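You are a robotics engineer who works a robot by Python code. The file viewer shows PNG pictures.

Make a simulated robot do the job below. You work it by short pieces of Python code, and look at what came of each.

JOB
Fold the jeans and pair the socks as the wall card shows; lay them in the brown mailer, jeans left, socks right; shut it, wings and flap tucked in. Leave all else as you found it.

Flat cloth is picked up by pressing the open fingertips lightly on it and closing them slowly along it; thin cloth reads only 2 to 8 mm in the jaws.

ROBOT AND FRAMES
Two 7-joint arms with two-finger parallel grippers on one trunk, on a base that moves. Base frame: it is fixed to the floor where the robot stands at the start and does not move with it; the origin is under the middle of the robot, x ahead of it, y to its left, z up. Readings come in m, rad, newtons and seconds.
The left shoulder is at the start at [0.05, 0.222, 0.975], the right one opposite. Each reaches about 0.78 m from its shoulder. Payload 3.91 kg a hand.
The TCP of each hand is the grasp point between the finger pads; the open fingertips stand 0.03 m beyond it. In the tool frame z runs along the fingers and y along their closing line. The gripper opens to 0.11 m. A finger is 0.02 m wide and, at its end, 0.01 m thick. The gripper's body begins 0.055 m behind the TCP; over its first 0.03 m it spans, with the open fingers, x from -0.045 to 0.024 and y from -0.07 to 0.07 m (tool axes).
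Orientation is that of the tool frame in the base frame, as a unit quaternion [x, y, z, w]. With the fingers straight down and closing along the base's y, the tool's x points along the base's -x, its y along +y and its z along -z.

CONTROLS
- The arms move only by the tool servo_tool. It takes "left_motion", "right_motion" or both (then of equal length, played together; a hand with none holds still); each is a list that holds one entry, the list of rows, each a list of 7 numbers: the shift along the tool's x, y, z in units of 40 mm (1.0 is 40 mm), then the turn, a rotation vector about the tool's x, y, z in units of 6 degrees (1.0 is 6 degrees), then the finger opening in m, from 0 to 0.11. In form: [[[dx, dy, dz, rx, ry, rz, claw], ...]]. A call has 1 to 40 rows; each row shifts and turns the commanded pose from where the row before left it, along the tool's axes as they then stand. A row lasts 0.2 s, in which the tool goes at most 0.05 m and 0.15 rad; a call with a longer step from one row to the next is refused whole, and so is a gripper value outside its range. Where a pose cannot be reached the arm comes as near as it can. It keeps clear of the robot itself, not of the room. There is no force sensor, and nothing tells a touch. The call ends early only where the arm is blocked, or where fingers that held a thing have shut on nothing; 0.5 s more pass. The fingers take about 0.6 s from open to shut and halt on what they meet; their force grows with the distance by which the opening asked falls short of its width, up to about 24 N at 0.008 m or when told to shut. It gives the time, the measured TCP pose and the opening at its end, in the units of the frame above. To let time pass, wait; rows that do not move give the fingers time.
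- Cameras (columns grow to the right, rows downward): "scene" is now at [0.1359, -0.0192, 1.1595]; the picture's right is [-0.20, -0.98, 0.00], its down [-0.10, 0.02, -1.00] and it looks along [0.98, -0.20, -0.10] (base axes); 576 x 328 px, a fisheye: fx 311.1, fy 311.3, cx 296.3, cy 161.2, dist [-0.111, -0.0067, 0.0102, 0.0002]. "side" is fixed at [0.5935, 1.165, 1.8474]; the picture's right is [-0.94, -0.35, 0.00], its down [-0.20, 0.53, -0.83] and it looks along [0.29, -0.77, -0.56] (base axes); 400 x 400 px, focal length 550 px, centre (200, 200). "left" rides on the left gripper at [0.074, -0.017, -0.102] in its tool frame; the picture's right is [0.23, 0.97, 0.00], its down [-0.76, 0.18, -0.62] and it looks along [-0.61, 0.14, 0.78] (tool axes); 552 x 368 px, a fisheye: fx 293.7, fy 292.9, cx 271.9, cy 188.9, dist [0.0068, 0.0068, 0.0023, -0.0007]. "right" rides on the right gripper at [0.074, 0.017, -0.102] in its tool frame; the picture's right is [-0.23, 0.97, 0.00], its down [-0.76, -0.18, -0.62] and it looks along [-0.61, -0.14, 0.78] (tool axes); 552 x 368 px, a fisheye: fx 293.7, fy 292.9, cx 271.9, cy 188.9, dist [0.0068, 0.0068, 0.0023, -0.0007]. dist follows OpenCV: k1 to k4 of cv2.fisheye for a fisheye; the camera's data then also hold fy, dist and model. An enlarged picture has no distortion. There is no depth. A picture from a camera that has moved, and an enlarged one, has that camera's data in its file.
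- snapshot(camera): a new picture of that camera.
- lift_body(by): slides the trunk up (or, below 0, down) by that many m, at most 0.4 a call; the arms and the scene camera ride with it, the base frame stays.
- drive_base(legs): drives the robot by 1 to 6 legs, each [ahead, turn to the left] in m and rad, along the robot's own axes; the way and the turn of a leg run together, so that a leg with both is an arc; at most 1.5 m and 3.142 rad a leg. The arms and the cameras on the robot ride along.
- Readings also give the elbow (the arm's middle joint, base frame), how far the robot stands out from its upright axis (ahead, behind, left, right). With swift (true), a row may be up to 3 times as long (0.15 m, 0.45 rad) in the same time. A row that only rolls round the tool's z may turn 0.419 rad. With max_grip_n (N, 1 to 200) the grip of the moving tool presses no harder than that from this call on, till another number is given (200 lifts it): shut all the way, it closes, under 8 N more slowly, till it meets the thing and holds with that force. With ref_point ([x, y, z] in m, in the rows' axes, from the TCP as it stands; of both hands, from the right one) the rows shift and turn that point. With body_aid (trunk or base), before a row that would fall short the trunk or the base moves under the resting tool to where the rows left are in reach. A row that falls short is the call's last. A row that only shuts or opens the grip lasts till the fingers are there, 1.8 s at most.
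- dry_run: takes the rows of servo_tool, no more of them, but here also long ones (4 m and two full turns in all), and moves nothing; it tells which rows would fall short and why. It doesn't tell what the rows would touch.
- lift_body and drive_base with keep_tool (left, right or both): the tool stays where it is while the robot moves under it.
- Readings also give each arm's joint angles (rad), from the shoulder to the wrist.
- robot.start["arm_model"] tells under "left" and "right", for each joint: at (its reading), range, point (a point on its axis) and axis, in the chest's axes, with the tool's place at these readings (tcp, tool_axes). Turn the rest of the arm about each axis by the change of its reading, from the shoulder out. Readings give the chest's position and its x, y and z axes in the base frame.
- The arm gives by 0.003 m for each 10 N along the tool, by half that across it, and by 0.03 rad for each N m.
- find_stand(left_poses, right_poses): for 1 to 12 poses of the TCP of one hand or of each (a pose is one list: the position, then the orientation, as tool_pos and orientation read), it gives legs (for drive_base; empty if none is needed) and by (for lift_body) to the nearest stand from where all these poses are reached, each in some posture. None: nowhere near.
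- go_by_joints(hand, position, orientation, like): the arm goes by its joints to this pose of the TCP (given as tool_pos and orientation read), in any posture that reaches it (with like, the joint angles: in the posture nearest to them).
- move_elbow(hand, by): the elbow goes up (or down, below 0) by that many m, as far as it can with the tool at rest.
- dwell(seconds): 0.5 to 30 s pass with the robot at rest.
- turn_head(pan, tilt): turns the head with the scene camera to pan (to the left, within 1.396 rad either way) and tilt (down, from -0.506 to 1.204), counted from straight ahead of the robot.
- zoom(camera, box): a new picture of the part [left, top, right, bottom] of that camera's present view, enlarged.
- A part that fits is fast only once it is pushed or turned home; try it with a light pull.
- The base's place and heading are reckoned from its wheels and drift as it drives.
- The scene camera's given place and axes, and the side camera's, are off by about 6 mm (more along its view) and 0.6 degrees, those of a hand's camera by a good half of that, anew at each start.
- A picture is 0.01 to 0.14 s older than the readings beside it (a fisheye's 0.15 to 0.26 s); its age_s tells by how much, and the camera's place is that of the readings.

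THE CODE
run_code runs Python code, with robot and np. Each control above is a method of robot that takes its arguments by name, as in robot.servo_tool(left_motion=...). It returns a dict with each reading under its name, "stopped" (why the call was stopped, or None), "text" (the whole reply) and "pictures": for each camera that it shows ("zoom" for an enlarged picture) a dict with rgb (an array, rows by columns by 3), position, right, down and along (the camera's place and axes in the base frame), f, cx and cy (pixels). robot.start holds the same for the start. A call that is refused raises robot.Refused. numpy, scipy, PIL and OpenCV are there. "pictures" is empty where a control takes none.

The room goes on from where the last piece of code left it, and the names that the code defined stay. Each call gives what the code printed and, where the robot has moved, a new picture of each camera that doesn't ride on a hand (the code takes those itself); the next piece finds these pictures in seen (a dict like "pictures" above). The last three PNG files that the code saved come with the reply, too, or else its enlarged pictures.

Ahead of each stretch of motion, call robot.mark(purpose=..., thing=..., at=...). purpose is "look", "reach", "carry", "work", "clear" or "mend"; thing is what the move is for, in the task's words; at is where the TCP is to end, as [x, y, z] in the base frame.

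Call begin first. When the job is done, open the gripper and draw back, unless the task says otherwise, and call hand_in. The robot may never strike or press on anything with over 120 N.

Request:
begin()

```text
The code runs in /workdir/runs/start0.
time_s: 0.0
left_tool_pos: [0.4795, 0.0316, 1.0003]
left_orientation: [-0.001, 1.0, 0.0, 0.001]
left_opening: 0.1099
left_joint angles: [2.178, 0.157, -1.827, 1.126, -0.969, 1.703, -2.208]
left_elbow: [0.297, 0.25, 1.141]
right_tool_pos: [0.3786, -0.2404, 1.0238]
right_orientation: [0.0, 1.0, 0.0, -0.001]
right_opening: 0.1099
right_joint angles: [-0.487, 2.339, 0.948, 1.747, -0.859, 1.703, -2.382]
right_elbow: [0.163, -0.425, 1.163]
trunk travel left (down, up): [-0.217, 0.265]
robot x, y, heading: [-0.0015, 0.0008, 0.002]
stands out: [0.53, 0.29, 0.32, 0.5]
chest position: [0.0, 0.0, 0.9754]
chest axes: [[1.0, 0.0, 0.0], [0.0, 1.0, 0.0], [0.0, 0.0, 1.0]]
head pan, tilt: [-0.197, 0.098]
at 0 s; pictures: scene, side
```

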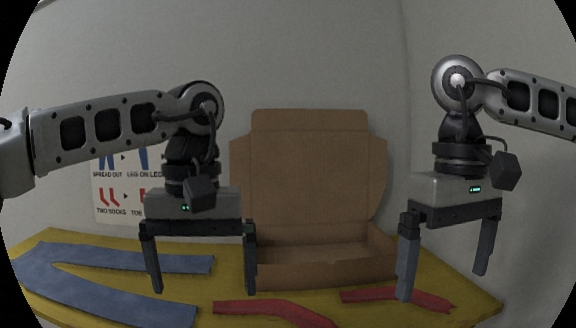

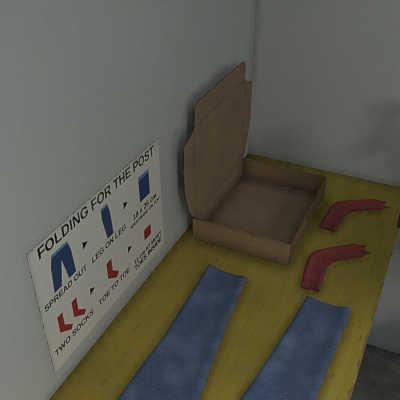

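```python
from PIL import Image
import cv2, json
def save(pic, name, scale=1):
    im = Image.fromarray(np.asarray(pic['rgb']).astype(np.uint8))
    if scale!=1: im = im.resize((int(im.width*scale), int(im.height*scale)), Image.LANCZOS)
    im.save(name)
print(robot.start.keys())
for k,p in robot.start['pictures'].items():
    print(k, {kk:(vv if kk!='rgb' else vv.shape) for kk,vv in p.items()})
print(robot.start['arm_model'])
r=robot.zoom(camera='side', box=[15,130,175,380]); print(r['text']); save(r['pictures']['zoom'],'card.png')
r=robot.zoom(camera='side', box=[90,140,170,290]); save(r['pictures']['zoom'],'card2.png')
r=robot.zoom(camera='side', box=[170,50,400,300]); save(r['pictures']['zoom'],'box.png')
print({kk:(vv if kk!='rgb' else vv.shape) for kk,vv in r['pictures']['zoom'].items()})
```

```text
dict_keys(['stopped', 'text', 'time_s', 'left_tool_pos', 'left_orientation', 'left_opening', 'left_joint angles', 'left_elbow', 'right_tool_pos', 'right_orientation', 'right_opening', 'right_joint angles', 'right_elbow', 'trunk travel left (down, up)', 'robot x, y, heading', 'stands out', 'chest position', 'chest axes', 'head pan, tilt', 'pictures', 'arm_model'])
scene {'position': array([ 0.1359, -0.0192,  1.1595]), 'right': array([-0.1959, -0.9806,  0.    ]), 'down': array([-0.0957,  0.0191, -0.9952]), 'along': array([ 0.9759, -0.195 , -0.0976]), 'f': 311.1, 'cx': 296.3, 'cy': 161.2, 'fy': 311.3, 'dist': array([-0.111 , -0.0067,  0.0102,  0.0002]), 'model': 'fisheye', 'age_s': 0.211, 'rgb': (328, 576, 3)}
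right {'position': array([ 0.3047, -0.223 ,  1.1266]), 'right': array([ 2.264e-01,  9.741e-01, -6.000e-04]), 'down': array([ 0.7621, -0.1767,  0.6229]), 'along': array([ 0.6066, -0.1415, -0.7823]), 'f': 293.7, 'cx': 271.9, 'cy': 188.9, 'fy': 292.9, 'dist': array([ 0.0068,  0.0068,  0.0023, -0.0007]), 'model': 'fisheye', 'age_s': 0.19, 'rgb': (368, 552, 3)}
left {'position': array([0.406 , 0.0151, 1.102 ]), 'right': array([-0.2298,  0.9732, -0.0013]), 'down': array([0.76  , 0.1804, 0.6244]), 'along': array([ 0.6079,  0.1425, -0.7812]), 'f': 293.7, 'cx': 271.9, 'cy': 188.9, 'fy': 292.9, 'dist': array([ 0.0068,  0.0068,  0.0023, -0.0007]), 'model': 'fisheye', 'age_s': 0.172, 'rgb': (368, 552, 3)}
side {'position': array([0.5935, 1.165 , 1.8474]), 'right': array([-0.9375, -0.3479,  0.    ]), 'down': array([-0.1965,  0.5295, -0.8253]), 'along': array([ 0.2871, -0.7737, -0.5647]), 'f': 549.5, 'cx': 200.0, 'cy': 200.0, 'age_s': 0.109, 'rgb': (400, 400, 3)}
{'left': {'at': [2.17852, 0.15708, -1.82684, 1.12644, -0.96936, 1.70309, -2.20819], 'range': [[-1.15192, 2.96706], [-0.40143, 2.56563], [-2.56563, 2.56563], [0.03491, 2.51327], [-2.86234, 2.86234], [-2.00713, 2.00713], [-3.00197, 3.00197]], 'point': [[0.05, 0.1578, 0.0], [0.05, 0.2222, 0.0], [0.1224, 0.2362, 0.0504], [0.2967, 0.2497, 0.1654], [0.3635, 0.1874, 0.1889], [0.4793, 0.0316, 0.2149], [0.4793, 0.0316, 0.1599]], 'axis': [[0.0, -1.0, 0.0], [-0.571, 0.0, 0.8209], [-0.8108, -0.1564, -0.564], [0.5199, 0.2501, -0.8168], [-0.5912, 0.7955, -0.1328], [0.8025, 0.5966, 0.0008], [-0.0012, 0.0002, 1.0]], 'slides': [False, False, False, False, False, False, False], 'tcp': [0.4795, 0.0316, 0.0249], 'tool_axes': [[-1.0, -0.0019, -0.0012], [-0.0019, 1.0, -0.0002], [0.0012, -0.0002, -1.0]]}, 'right': {'at': [-0.48677, 2.33961, 0.94771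, 1.74795, -0.858, 1.70274, -2.38237], 'range': [[-1.15192, 2.96706], [-0.40143, 2.56563], [-2.56563, 2.56563], [0.03491, 2.51327], [-2.86234, 2.86234], [-2.00713, 2.00713], [-3.00197, 3.00197]], 'point': [[0.05, -0.1578, 0.0], [0.05, -0.2222, 0.0], [0.079, -0.2864, 0.0549], [0.1626, -0.4249, 0.1877], [0.238, -0.3741, 0.2128], [0.3788, -0.2405, 0.2384], [0.3788, -0.2405, 0.1834]], 'axis': [[0.0, -1.0, 0.0], [-0.8839, 0.0, 0.4678], [0.3252, -0.7188, 0.6145], [-0.5216, 0.4057, 0.7506], [0.7191, 0.6825, 0.1309], [-0.6885, 0.7253, 0.0008], [-0.0011, 0.0001, -1.0]], 'slides': [False, False, False, False, False, False, False], 'tcp': [0.3786, -0.2404, 0.0484], 'tool_axes': [[-1.0, -0.0002, 0.0011], [-0.0002, 1.0, 0.0001], [-0.0011, 0.0001, -1.0]]}}
1.60 times; it has an f, cx and cy of its own
{'position': array([0.5935, 1.165 , 1.8474]), 'right': array([-0.9375, -0.3479,  0.    ]), 'down': array([-0.1965,  0.5295, -0.8253]), 'along': array([ 0.2871, -0.7737, -0.5647]), 'f': 879.2, 'cx': 80.0, 'cy': 240.0, 'age_s': 0.109, 'rgb': (400, 400, 3)}
at 0 s; pictures: card.png, card2.png, box.png
```

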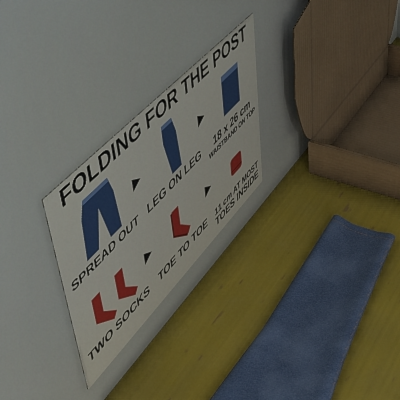

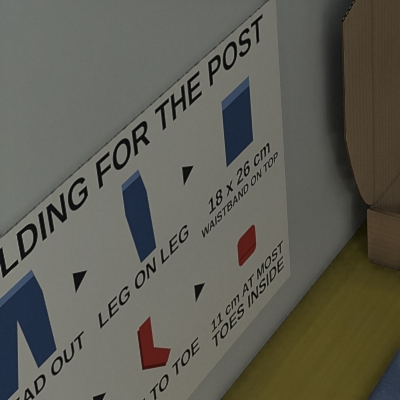

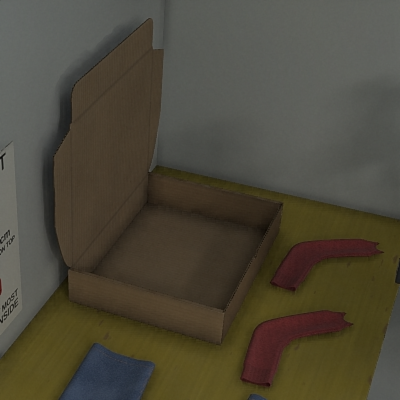

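```python
P0={}
for c in ['left','right','scene']:
    r=robot.snapshot(camera=c); P0[c]=r['pictures'][c]; save(P0[c], c+'0.png',2)
P0['side']=robot.start['pictures']['side']
```

```text
at 0 s; pictures: left0.png, right0.png, scene0.png
```

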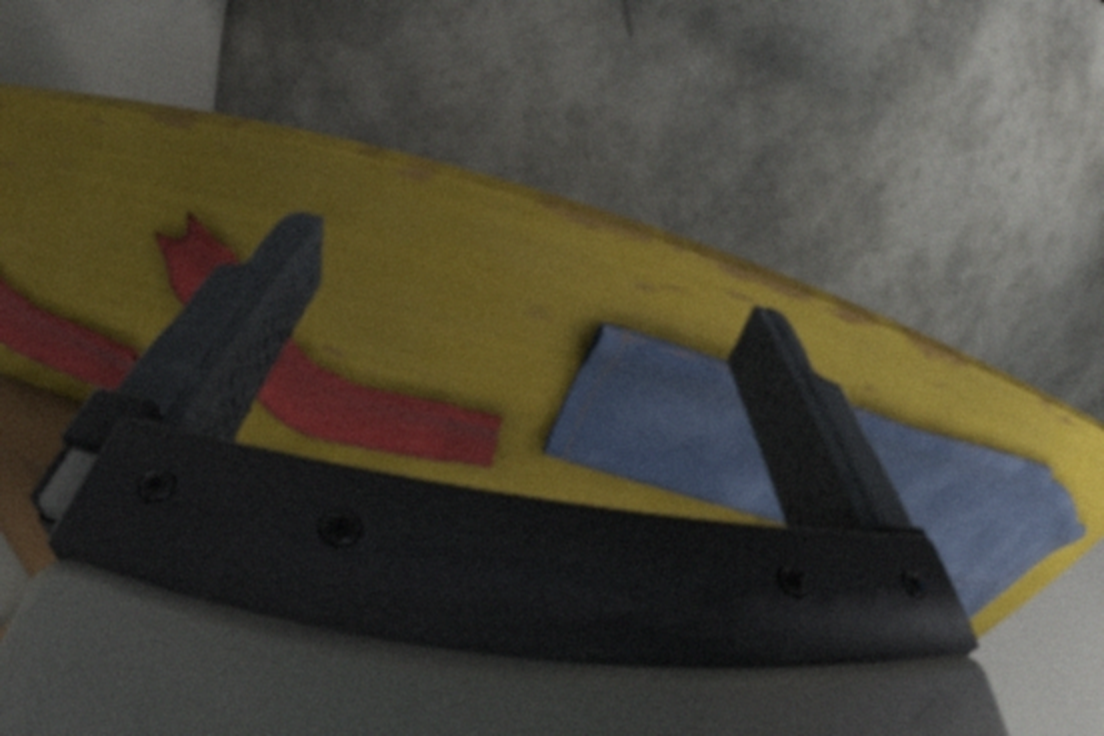

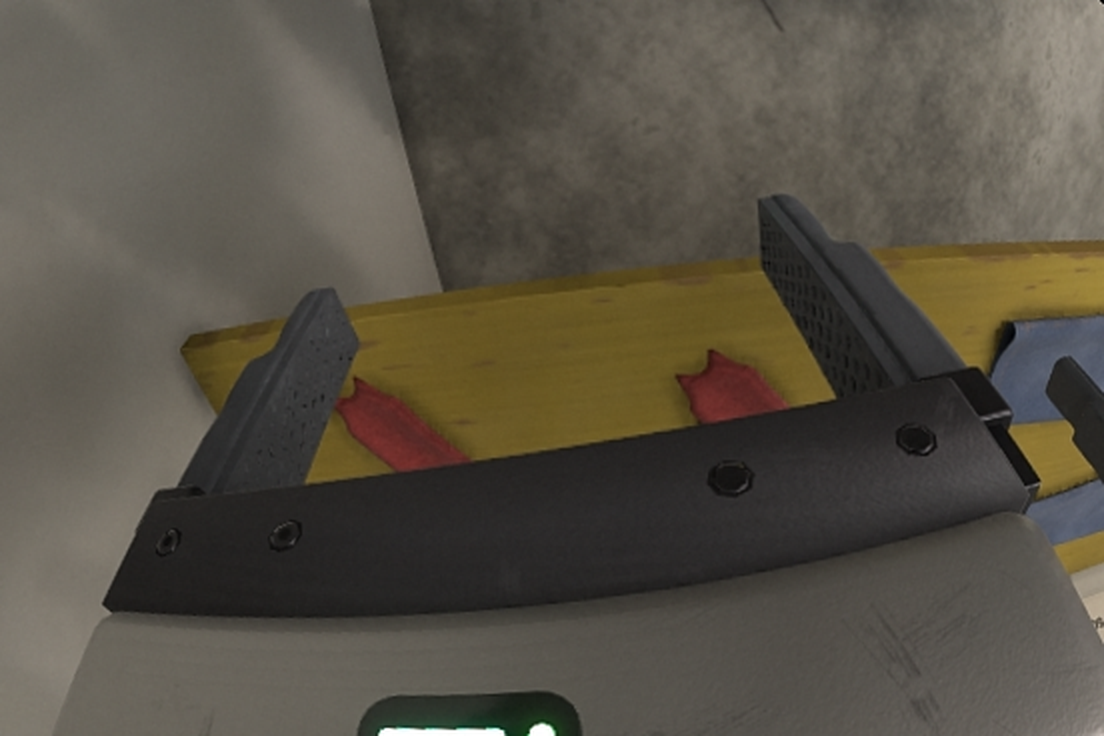

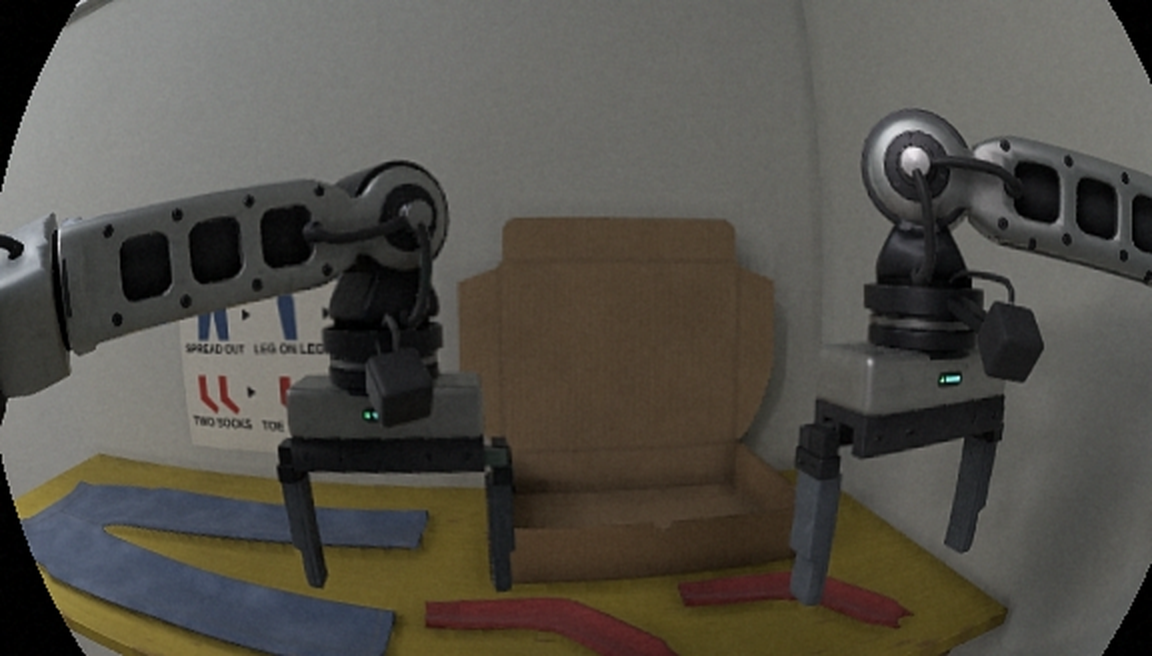

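```python
from scipy.spatial.transform import Rotation as Rot
def ray(p,u,v):
    fy=p.get('fy',p['f'])
    x=(u-p['cx'])/p['f']; y=(v-p['cy'])/fy
    if p.get('model')=='fisheye':
        td=np.hypot(x,y); k=p['dist']; t=td
        for _ in range(30):
            f=t*(1+k[0]*t**2+k[1]*t**4+k[2]*t**6+k[3]*t**8)-td
            df=1+3*k[0]*t**2+5*k[1]*t**4+7*k[2]*t**6+9*k[3]*t**8
            t-=f/df
        s=np.sin(t)/td if td>1e-9 else 1
        d=np.array([x*s,y*s,np.cos(t)])
    else:
        d=np.array([x,y,1.]); d/=np.linalg.norm(d)
    R=np.array([p['right'],p['down'],p['along']]).T
    w=R@d
    return np.array(p['position'],float), w/np.linalg.norm(w)
def proj(p,X):
    X=np.asarray(X,float)
    R=np.array([p['right'],p['down'],p['along']])
    c=(X-np.array(p['position']))@R.T
    fy=p.get('fy',p['f'])
    if p.get('model')=='fisheye':
        r=np.hypot(c[...,0],c[...,1]); t=np.arctan2(r,c[...,2]); k=p['dist']
        td=t*(1+k[0]*t**2+k[1]*t**4+k[2]*t**6+k[3]*t**8)
        s=td/np.maximum(r,1e-9)
        u=p['cx']+p['f']*c[...,0]*s; v=p['cy']+fy*c[...,1]*s
        bad=t>1.5
    else:
        z=np.maximum(c[...,2],1e-6)
        u=p['cx']+p['f']*c[...,0]/z; v=p['cy']+fy*c[...,1]/z
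        bad=c[...,2]<=0
    u=np.where(bad,-1e4,u); v=np.where(bad,-1e4,v)
    return np.stack([u,v],-1)
def onz(p,u,v,z):
    o,d=ray(p,u,v); return o+d*(z-o[2])/d[2]
def onplane(p,u,v,p0,n):
    o,d=ray(p,u,v); n=np.array(n,float); return o+d*((np.array(p0)-o)@n)/(d@n)
def tri(*obs):
    A=np.zeros((3,3)); b=np.zeros(3); L=[]
    for p,u,v in obs:
        o,d=ray(p,u,v); M=np.eye(3)-np.outer(d,d); A+=M; b+=M@o; L.append((o,M))
    X=np.linalg.solve(A,b)
    return X.round(4),[round(float(np.linalg.norm(M@(X-o))),4) for o,M in L]
np.set_printoptions(precision=4,suppress=True)
def zm(cam,box,name=None,scale=2):
    r=robot.zoom(camera=cam,box=[int(b) for b in box]); p=r['pictures']['zoom']
    if name: save(p,name,scale)
    return p
Za=zm('side',[190,230,400,400],'za.png',2.5)
Zb=zm('scene',[180,230,400,328],'zb.png',2)
print(Za['rgb'].shape,Zb['rgb'].shape)
```

```text
(400, 400, 3) (576, 576, 3)
at 0 s; pictures: za.png, zb.png
```

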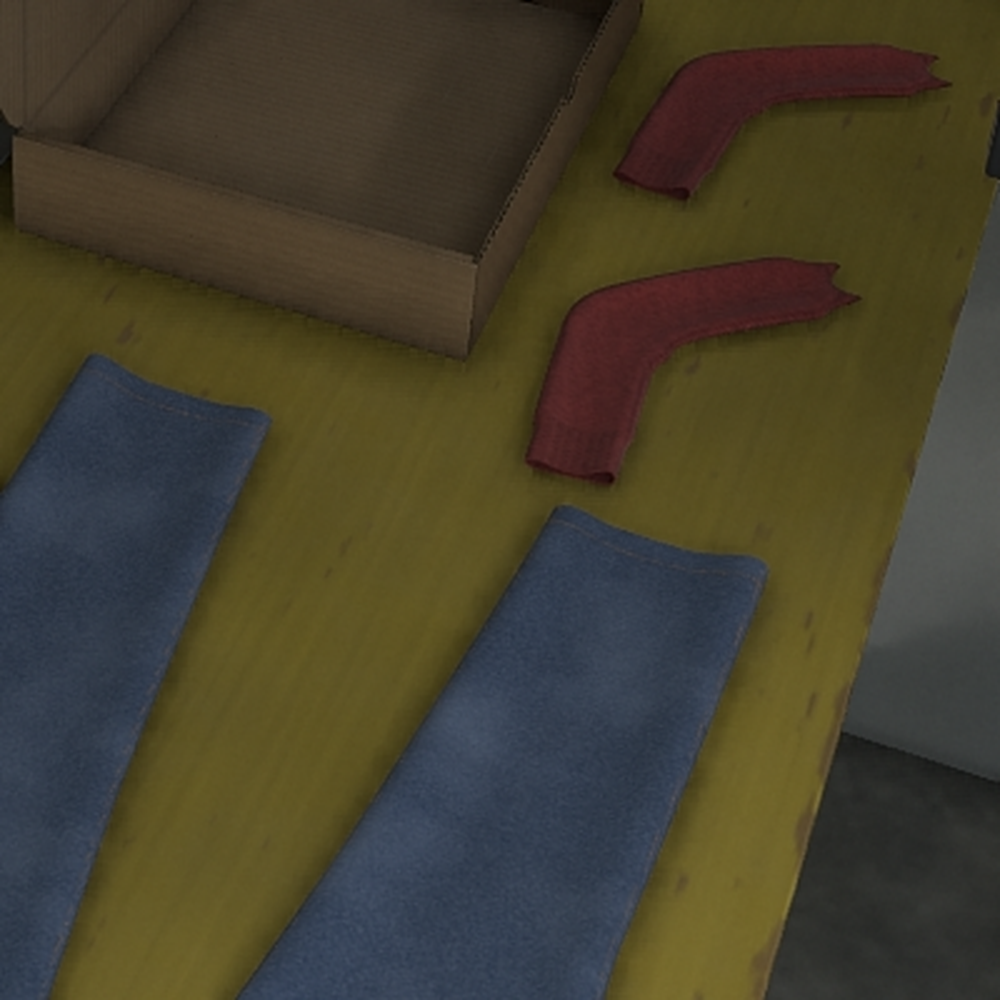

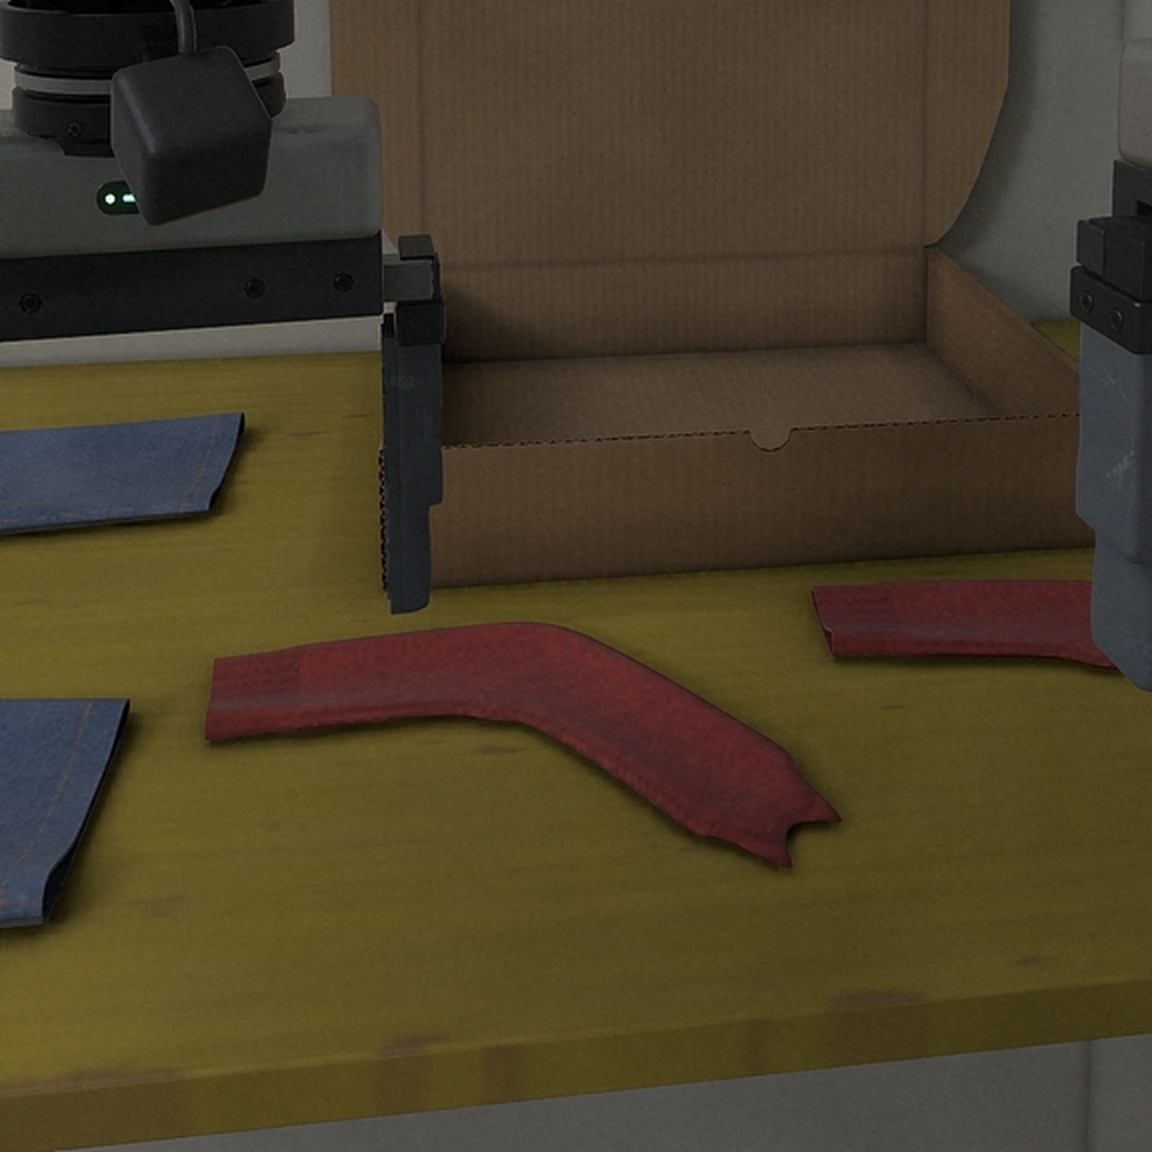

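```python
L=P0['left'];Rr=P0['right']
pts={
'sock1 toe a':[(Za,838/2.5,263/2.5),(Zb,841/2,821/2),(L,156/2,233/2),(Rr,676/2,376/2)],
'sock1 toe b':[(Za,860/2.5,297/2.5),(Zb,790/2,867/2),(L,191/2,212/2),(Rr,711/2,349/2)],
'sock1 cuff far':[(Za,527/2.5,460/2.5),(Zb,215/2,659/2),(L,492/2,465/2)],
'sock1 cuff near':[(Za,613/2.5,481/2.5),(Zb,206/2,739/2),(L,500/2,417/2)],
'hem near far':[(Za,557/2.5,507/2.5),(Zb,129/2,700/2),(L,546/2,452/2)],
'hem near near':[(Za,767/2.5,565/2.5),(Zb,47/2,922/2),(L,604/2,325/2),(Rr,1010/2,322/2)],
'hem far far':[(Za,92/2.5,355/2.5),(Zb,243/2,413/2)],
'hem far near':[(Za,269/2.5,414/2.5),(Zb,210/2,511/2)],
'sock2 cuff far':[(Za,615/2.5,174/2.5),(Zb,812/2,588/2)],
'sock2 cuff near':[(Za,688/2.5,197/2.5),(Zb,833/2,656/2)],
'notch':[(Za,568/2.5,100/2.5),(Zb,770/2,445/2)],
}
for k,o in pts.items():
    print(k,tri(*o), tri(*o[:2])[0])
```

```text
sock1 toe a (array([ 0.5715, -0.1923,  0.809 ]), [0.0084, 0.0099, 0.0056, 0.0027]) [ 0.5702 -0.1971  0.806 ]
sock1 toe b (array([ 0.5547, -0.1659,  0.8075]), [0.0081, 0.0093, 0.0056, 0.0029]) [ 0.5536 -0.1709  0.8045]
sock1 cuff far (array([0.7167, 0.0474, 0.8098]), [0.0061, 0.0083, 0.0043]) [0.716  0.0447 0.807 ]
sock1 cuff near (array([0.6682, 0.0453, 0.8075]), [0.0062, 0.0102, 0.0057]) [0.6664 0.0428 0.8043]
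hem near far (array([0.6926, 0.0808, 0.8113]), [0.0065, 0.0088, 0.0051]) [0.6921 0.0774 0.808 ]
hem near near (array([0.5761, 0.0888, 0.8141]), [0.0075, 0.0113, 0.0067, 0.0024]) [0.575  0.084  0.8092]
hem far far (array([0.9768, 0.0527, 0.8116]), [0.0078, 0.0078]) [0.9768 0.0527 0.8116]
hem far near (array([0.8639, 0.0607, 0.8054]), [0.0093, 0.0093]) [0.8639 0.0607 0.8054]
sock2 cuff far (array([ 0.7184, -0.2392,  0.8075]), [0.0076, 0.0076]) [ 0.7184 -0.2392  0.8075]
sock2 cuff near (array([ 0.6693, -0.232 ,  0.8053]), [0.0089, 0.0089]) [ 0.6693 -0.232   0.8053]
notch (array([ 0.7543, -0.2284,  0.8655]), [0.0073, 0.0073]) [ 0.7543 -0.2284  0.8655]
at 0 s; pictures: none, as the robot has not moved
```

```python
robot.mark(purpose='look',thing='jeans',at=[0.4795,0.0316,1.0003])
r=robot.turn_head(pan=0.5,tilt=0.45); print(r['text'])
S1=robot.snapshot(camera='scene')['pictures']['scene']; save(S1,'s1.png',2)
def ortho(p,x0,x1,y0,y1,z,res=0.001,name=None,grid=0.05,gain=1.4):
    xs=np.arange(x1,x0,-res); ys=np.arange(y1,y0,-res)
    Y,X=np.meshgrid(ys,xs); Pw=np.stack([X,Y,np.full_like(X,z)],-1)
    uv=proj(p,Pw).astype(np.float32)
    im=cv2.remap(np.asarray(p['rgb']).astype(np.uint8),uv[...,0]-0.5,uv[...,1]-0.5,cv2.INTER_CUBIC)
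    im=np.clip(im.astype(float)*gain,0,255).astype(np.uint8)
    raw=im.copy()
    if grid:
        ov=im.copy()
        for gx in np.arange(np.ceil(x0/grid)*grid,x1,grid):
            v=int(round((x1-gx)/res)); cv2.line(ov,(0,v),(im.shape[1],v),(255,255,255),1)
            cv2.putText(im,'%.2f'%gx,(2,v-2),0,0.4,(255,255,255),1);cv2.putText(ov,'%.2f'%gx,(2,v-2),0,0.4,(255,255,255),1)
        for gy in np.arange(np.ceil(y0/grid)*grid,y1,grid):
            u=int(round((y1-gy)/res)); cv2.line(ov,(u,0),(u,im.shape[0]),(255,255,255),1)
            cv2.putText(im,'%.2f'%gy,(u+2,12),0,0.4,(255,255,255),1);cv2.putText(ov,'%.2f'%gy,(u+2,12),0,0.4,(255,255,255),1)
        im=cv2.addWeighted(im,0.75,ov,0.25,0)
    if name: Image.fromarray(im).save(name)
    return im
ortho(S1,0.4,1.15,-0.3,1.1,0.808,name='o1.png');
```

```text
time_s: 1.5
left_tool_pos: [0.4795, 0.0316, 1.0003]
left_orientation: [-0.001, 1.0, 0.0, 0.001]
left_opening: 0.1099
left_joint angles: [2.178, 0.157, -1.827, 1.126, -0.969, 1.703, -2.208]
left_elbow: [0.297, 0.25, 1.141]
right_tool_pos: [0.3786, -0.2405, 1.0238]
right_orientation: [0.0, 1.0, 0.0, -0.001]
right_opening: 0.1099
right_joint angles: [-0.487, 2.339, 0.948, 1.749, -0.859, 1.703, -2.382]
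right_elbow: [0.163, -0.425, 1.163]
trunk travel left (down, up): [-0.217, 0.265]
robot x, y, heading: [-0.0015, 0.0008, 0.002]
stands out: [0.53, 0.29, 0.32, 0.5]
chest position: [0.0, 0.0, 0.9754]
chest axes: [[1.0, 0.0, 0.0], [0.0, 1.0, 0.0], [0.0, 0.0, 1.0]]
head pan, tilt: [0.499, 0.45]
at 1 s; pictures: scene, side, s1.png, o1.png
```

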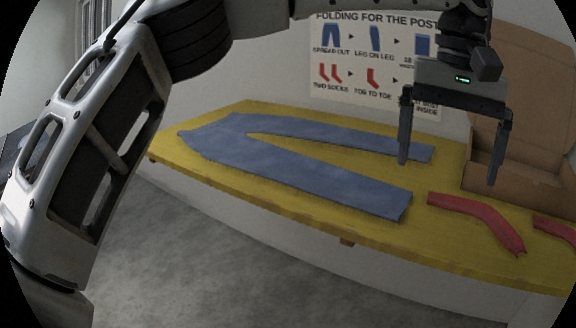

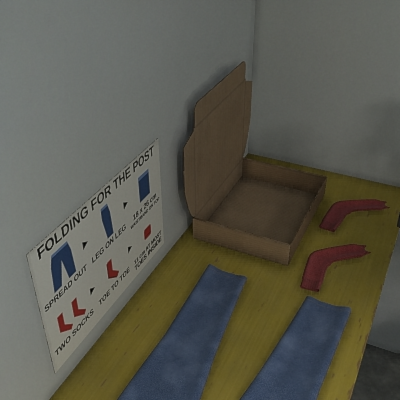

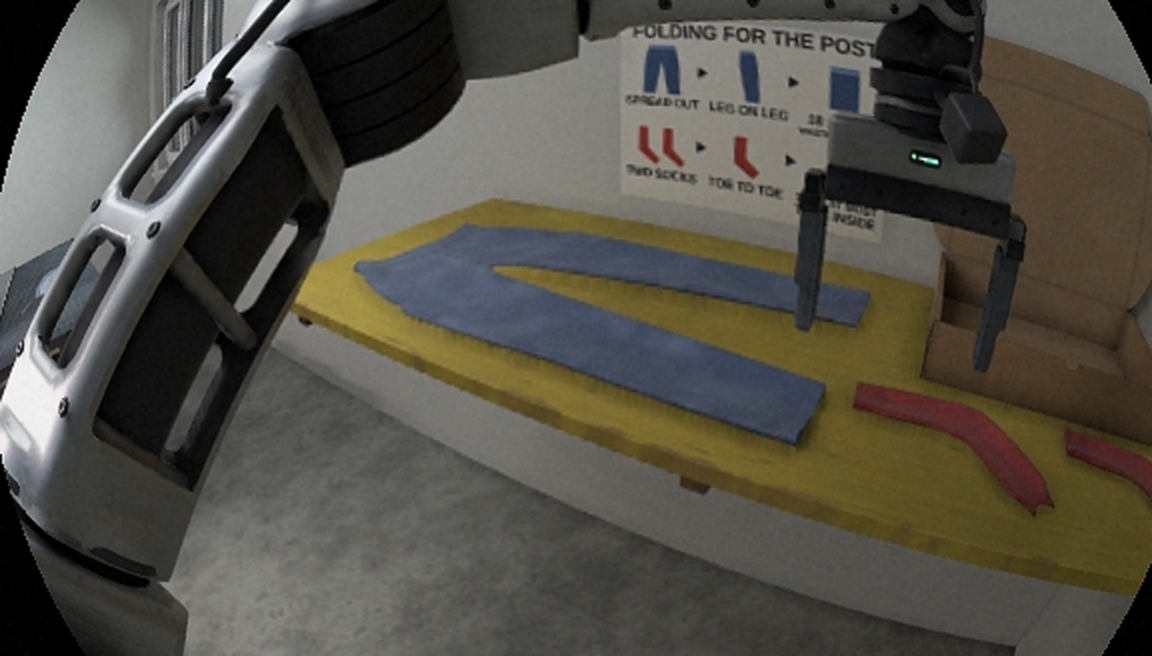

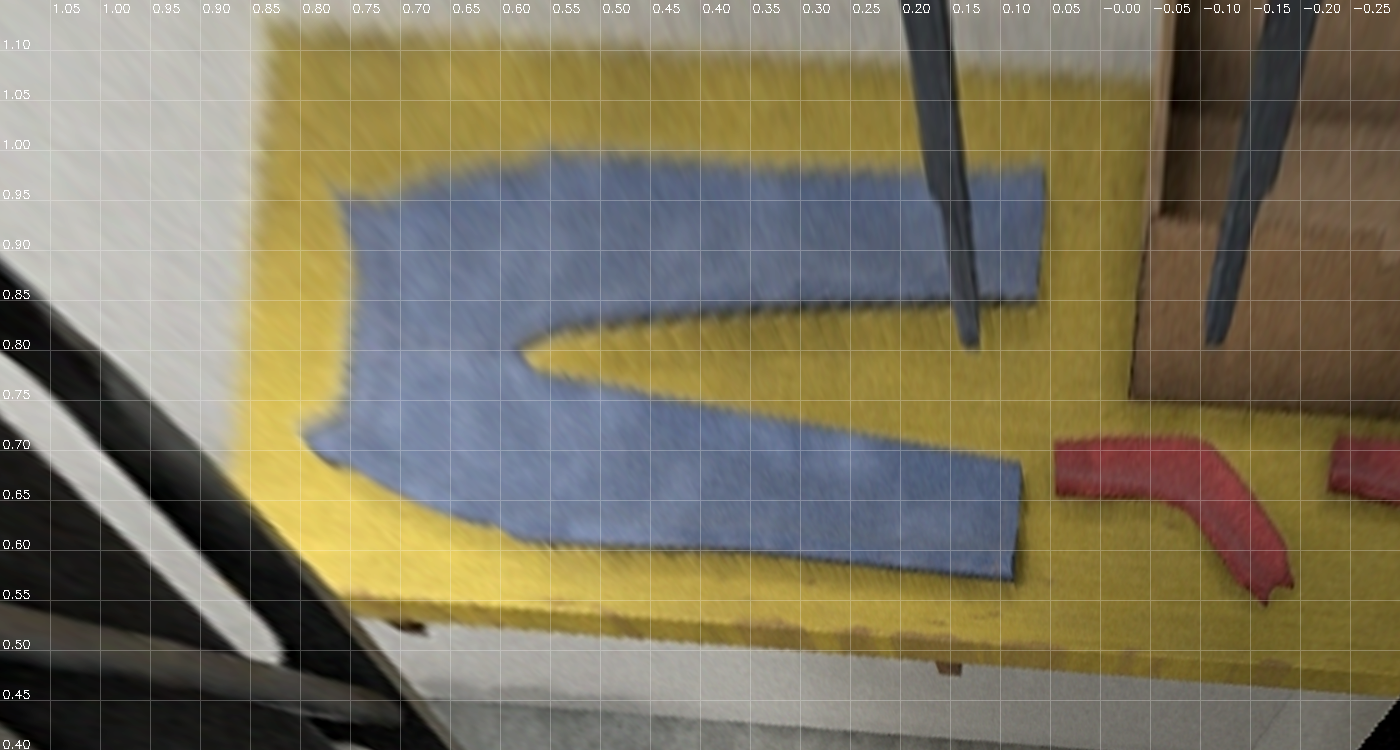

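```python
Zc=zm('scene',[305,0,445,125],'zc.png',2)
Zj=zm('scene',[165,80,300,190],'zj.png',2)
Zk=zm('scene',[130,60,450,260],'zk.png',2)
```

```text
at 1 s; pictures: zc.png, zj.png, zk.png
```

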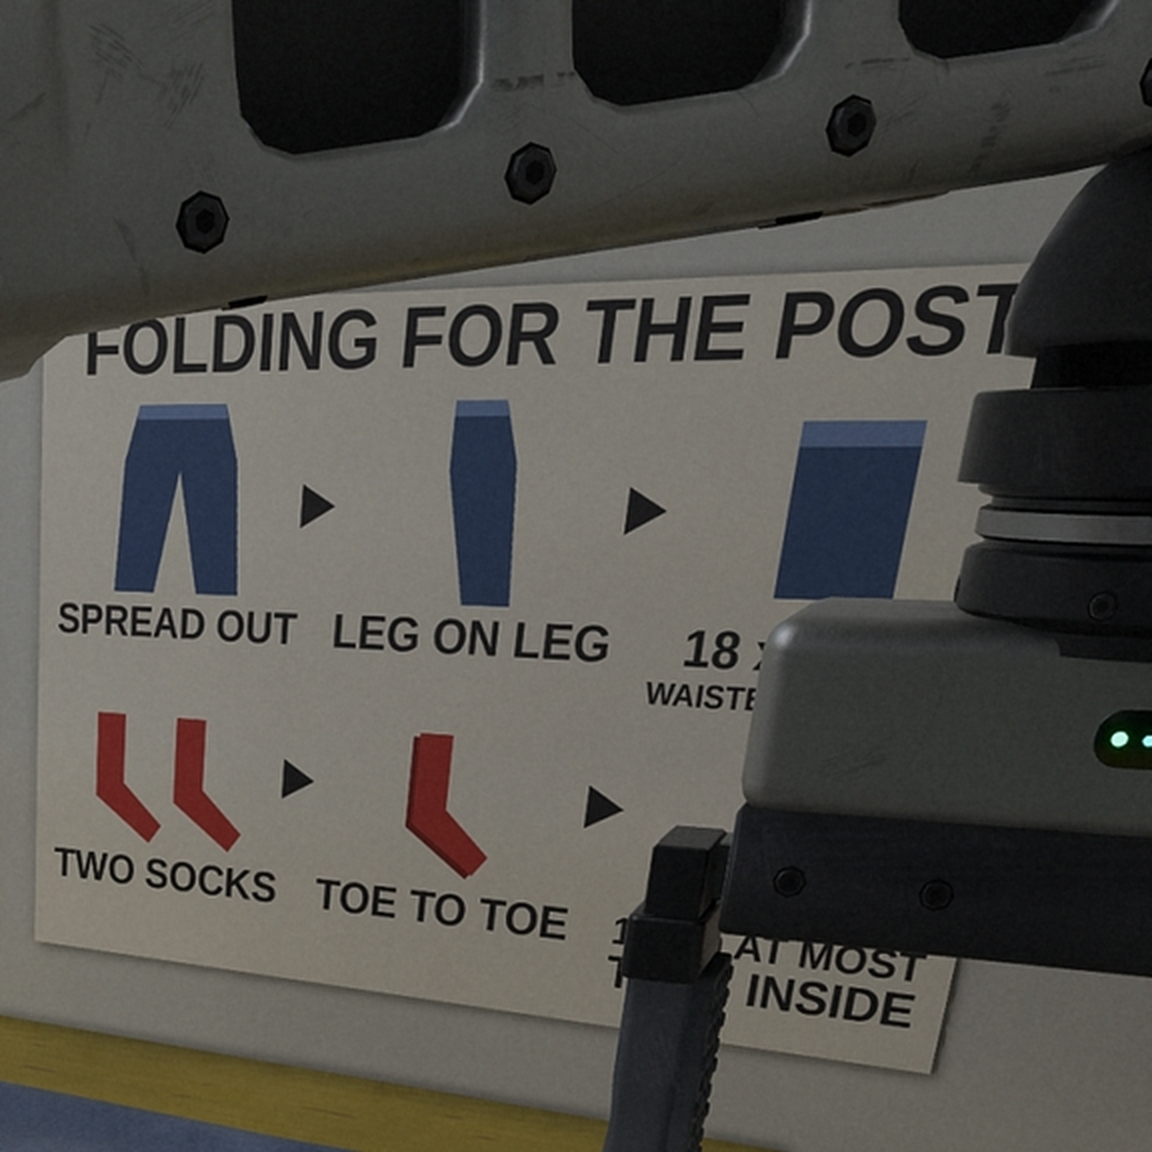

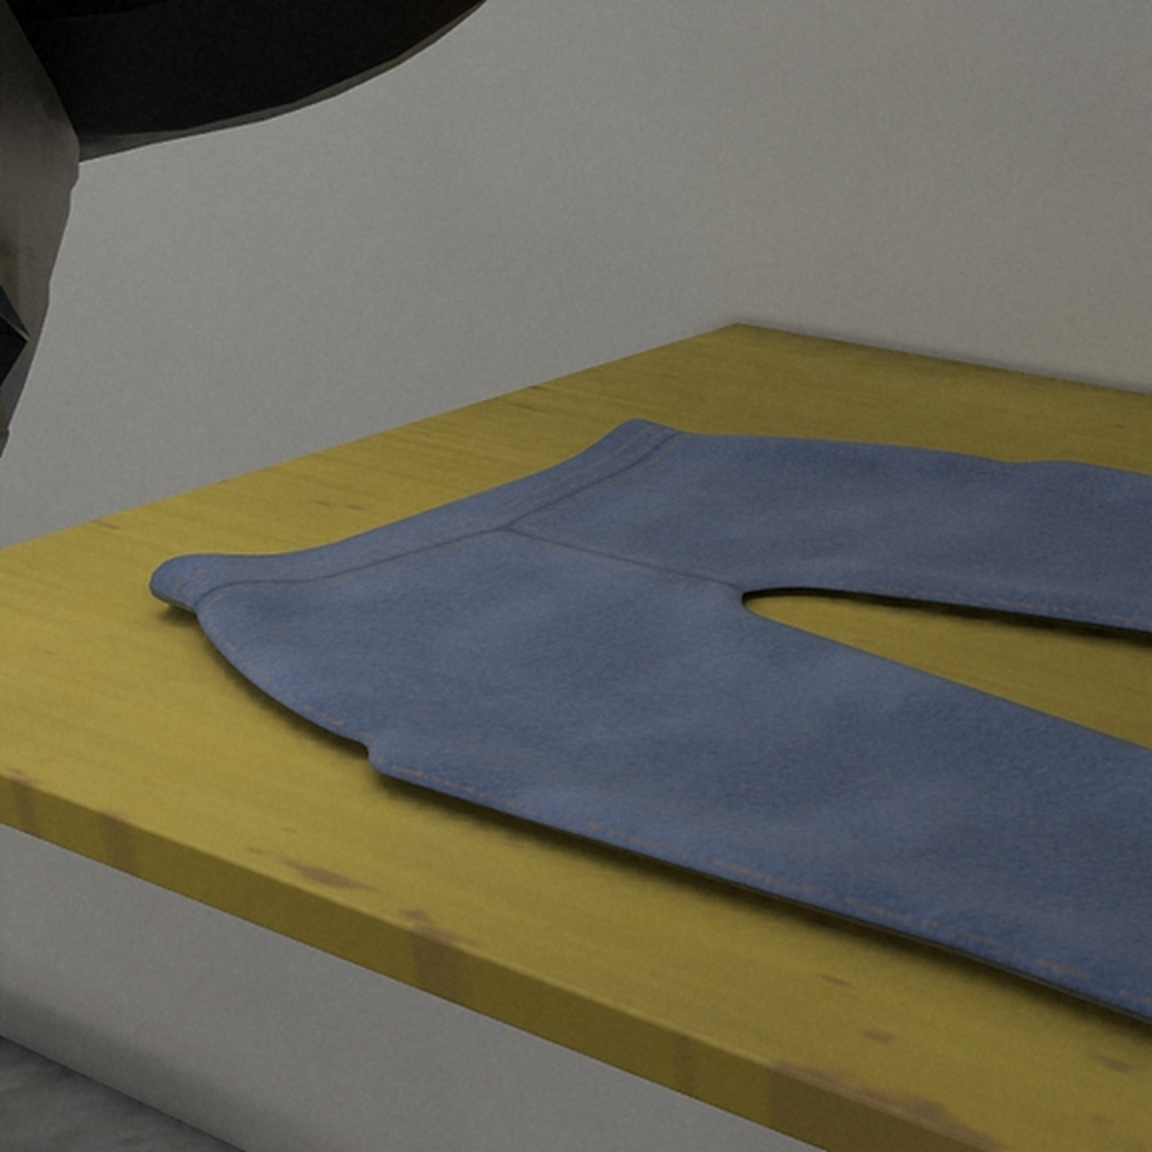

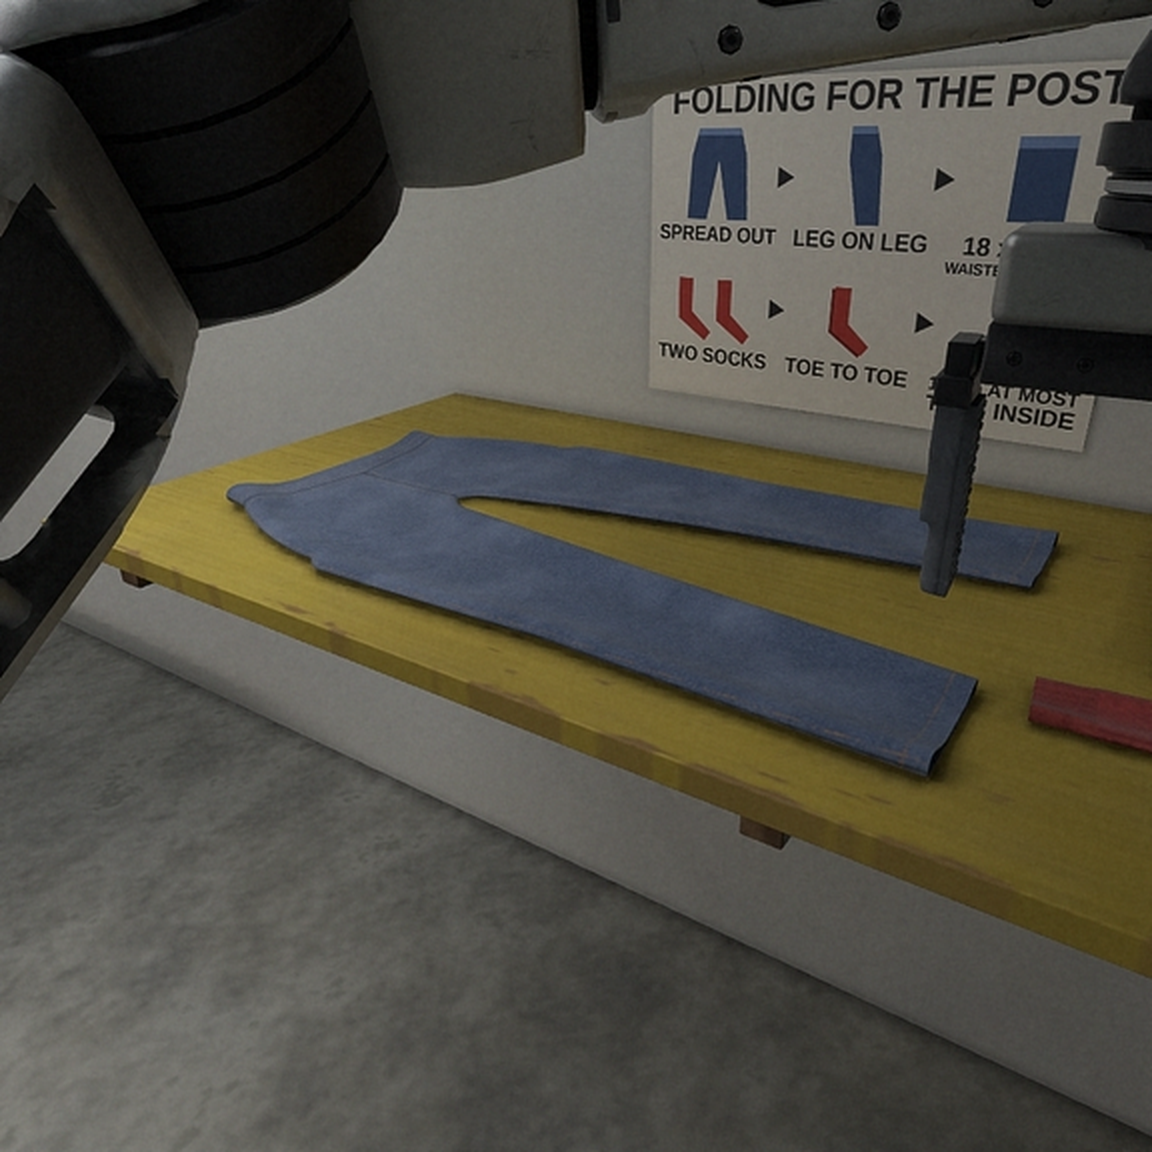

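```python
Zm1=zm('side',[175,55,285,165],'zm1.png',2.5)
Zm2=zm('side',[175,140,335,275],'zm2.png',2.5)
Zm3=zm('side',[240,145,330,235],'zm3.png',2.5)
```

```text
at 1 s; pictures: zm1.png, zm2.png, zm3.png
```

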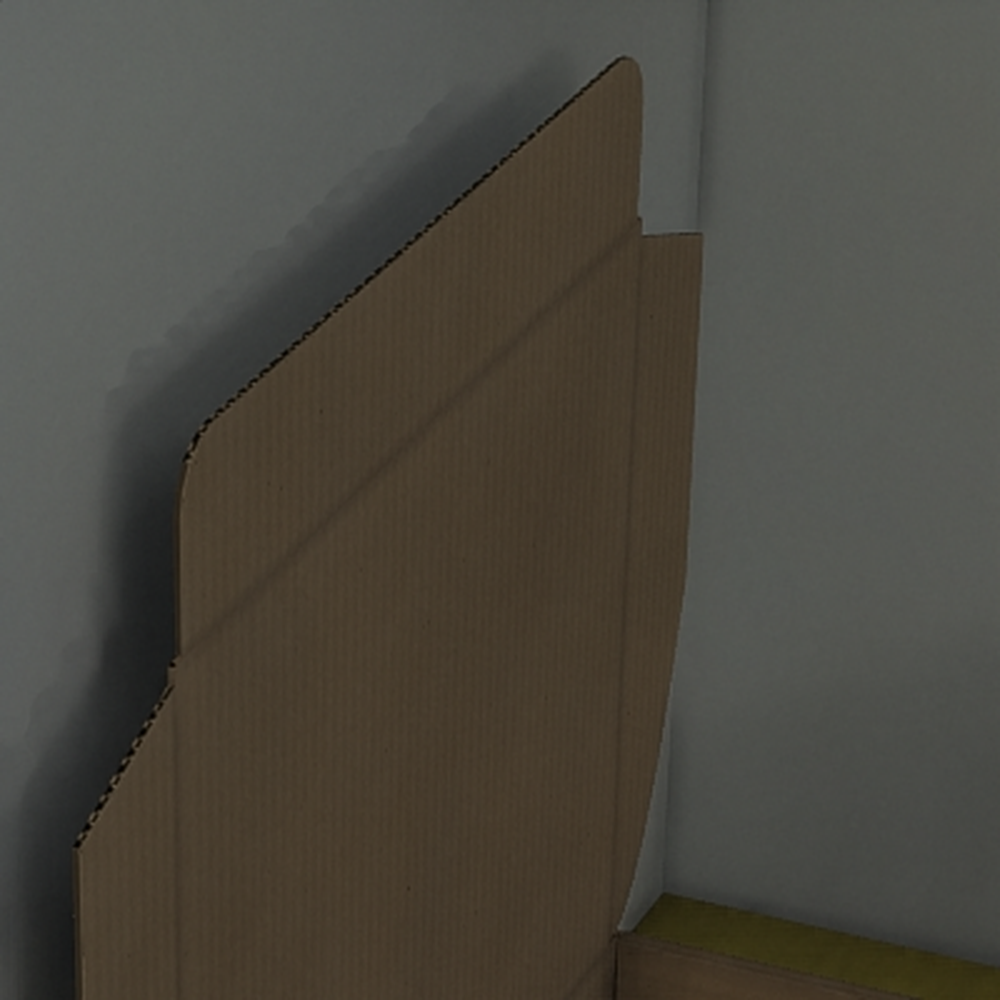

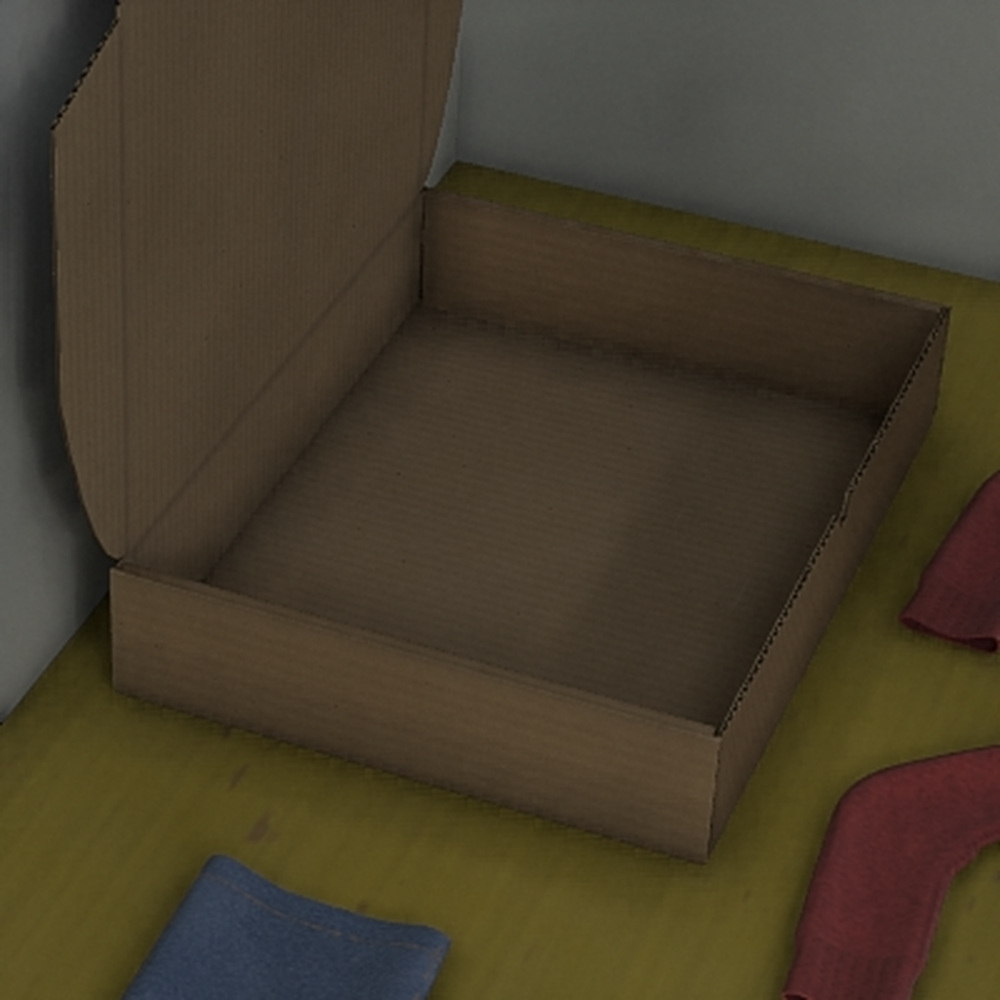

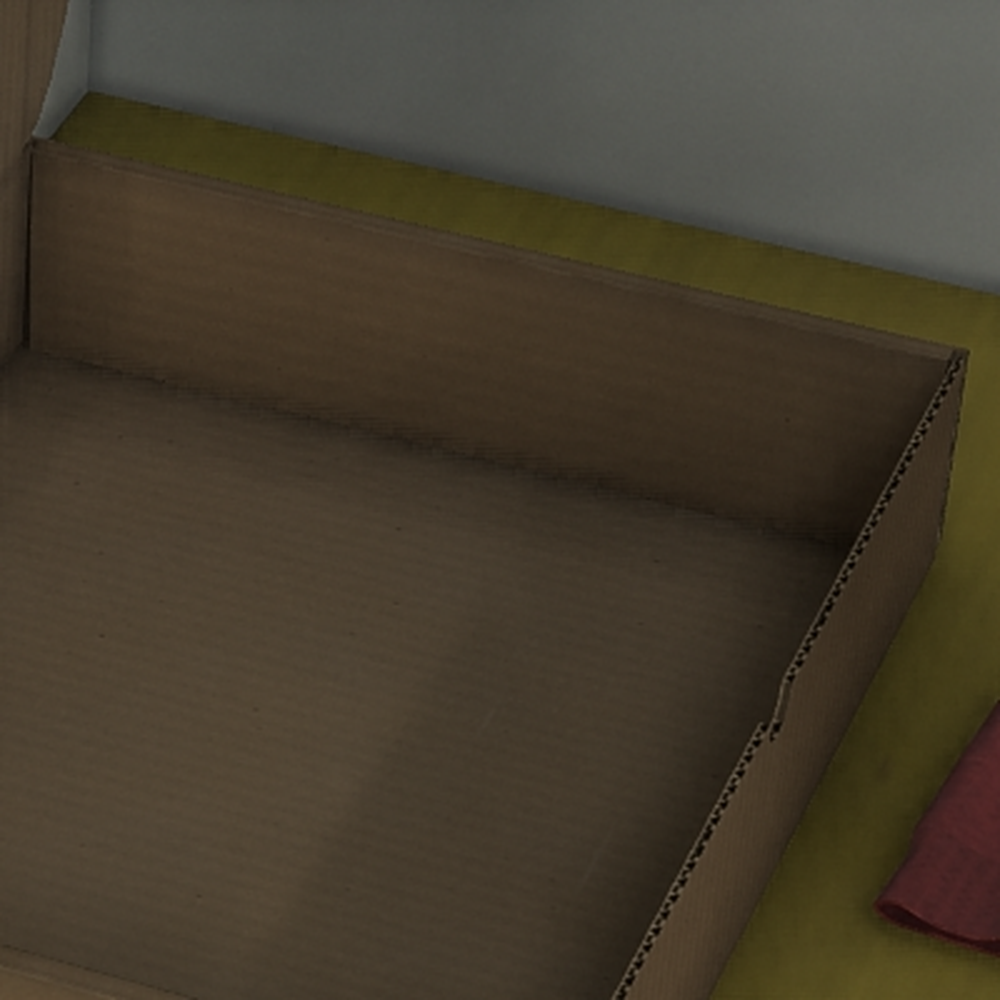

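```python
def toolR(q): return Rot.from_quat(q).as_matrix()
st=robot.start
def fingerpts(pos,q,op):
    R=toolR(q); out={}
    for s in (1,-1):
        for sx in (1,-1):
            for o in (0,0.01):
                out[(s,sx,o)]=np.array(pos)+R@np.array([sx*0.01,s*(op/2+o),0.03])
    return out
def overlay(p,pts,name,scale=2,crop=None,gain=1.5):
    im=cv2.resize(np.asarray(p['rgb']).astype(np.uint8),None,fx=scale,fy=scale,interpolation=cv2.INTER_CUBIC)
    im=np.clip(im.astype(float)*gain,0,255).astype(np.uint8)
    for X in pts:
        u,v=proj(p,X)*scale
        if abs(u)<5000 and abs(v)<5000: cv2.circle(im,(int(round(u)),int(round(v))),2,(0,255,0),-1)
    if crop: im=im[crop[1]:crop[3],crop[0]:crop[2]]
    Image.fromarray(im).save(name)
fp=list(fingerpts(st['left_tool_pos'],st['left_orientation'],0.11).values())+list(fingerpts(st['right_tool_pos'],st['right_orientation'],0.11).values())
Zf=zm('scene',[385,100,515,200])
overlay(Zf,fp,'ov1.png')
overlay(Zb,fp,'ov2.png')
overlay(P0['right'],fp,'ov3.png')
```

```text
at 1 s; pictures: ov1.png, ov2.png, ov3.png
```

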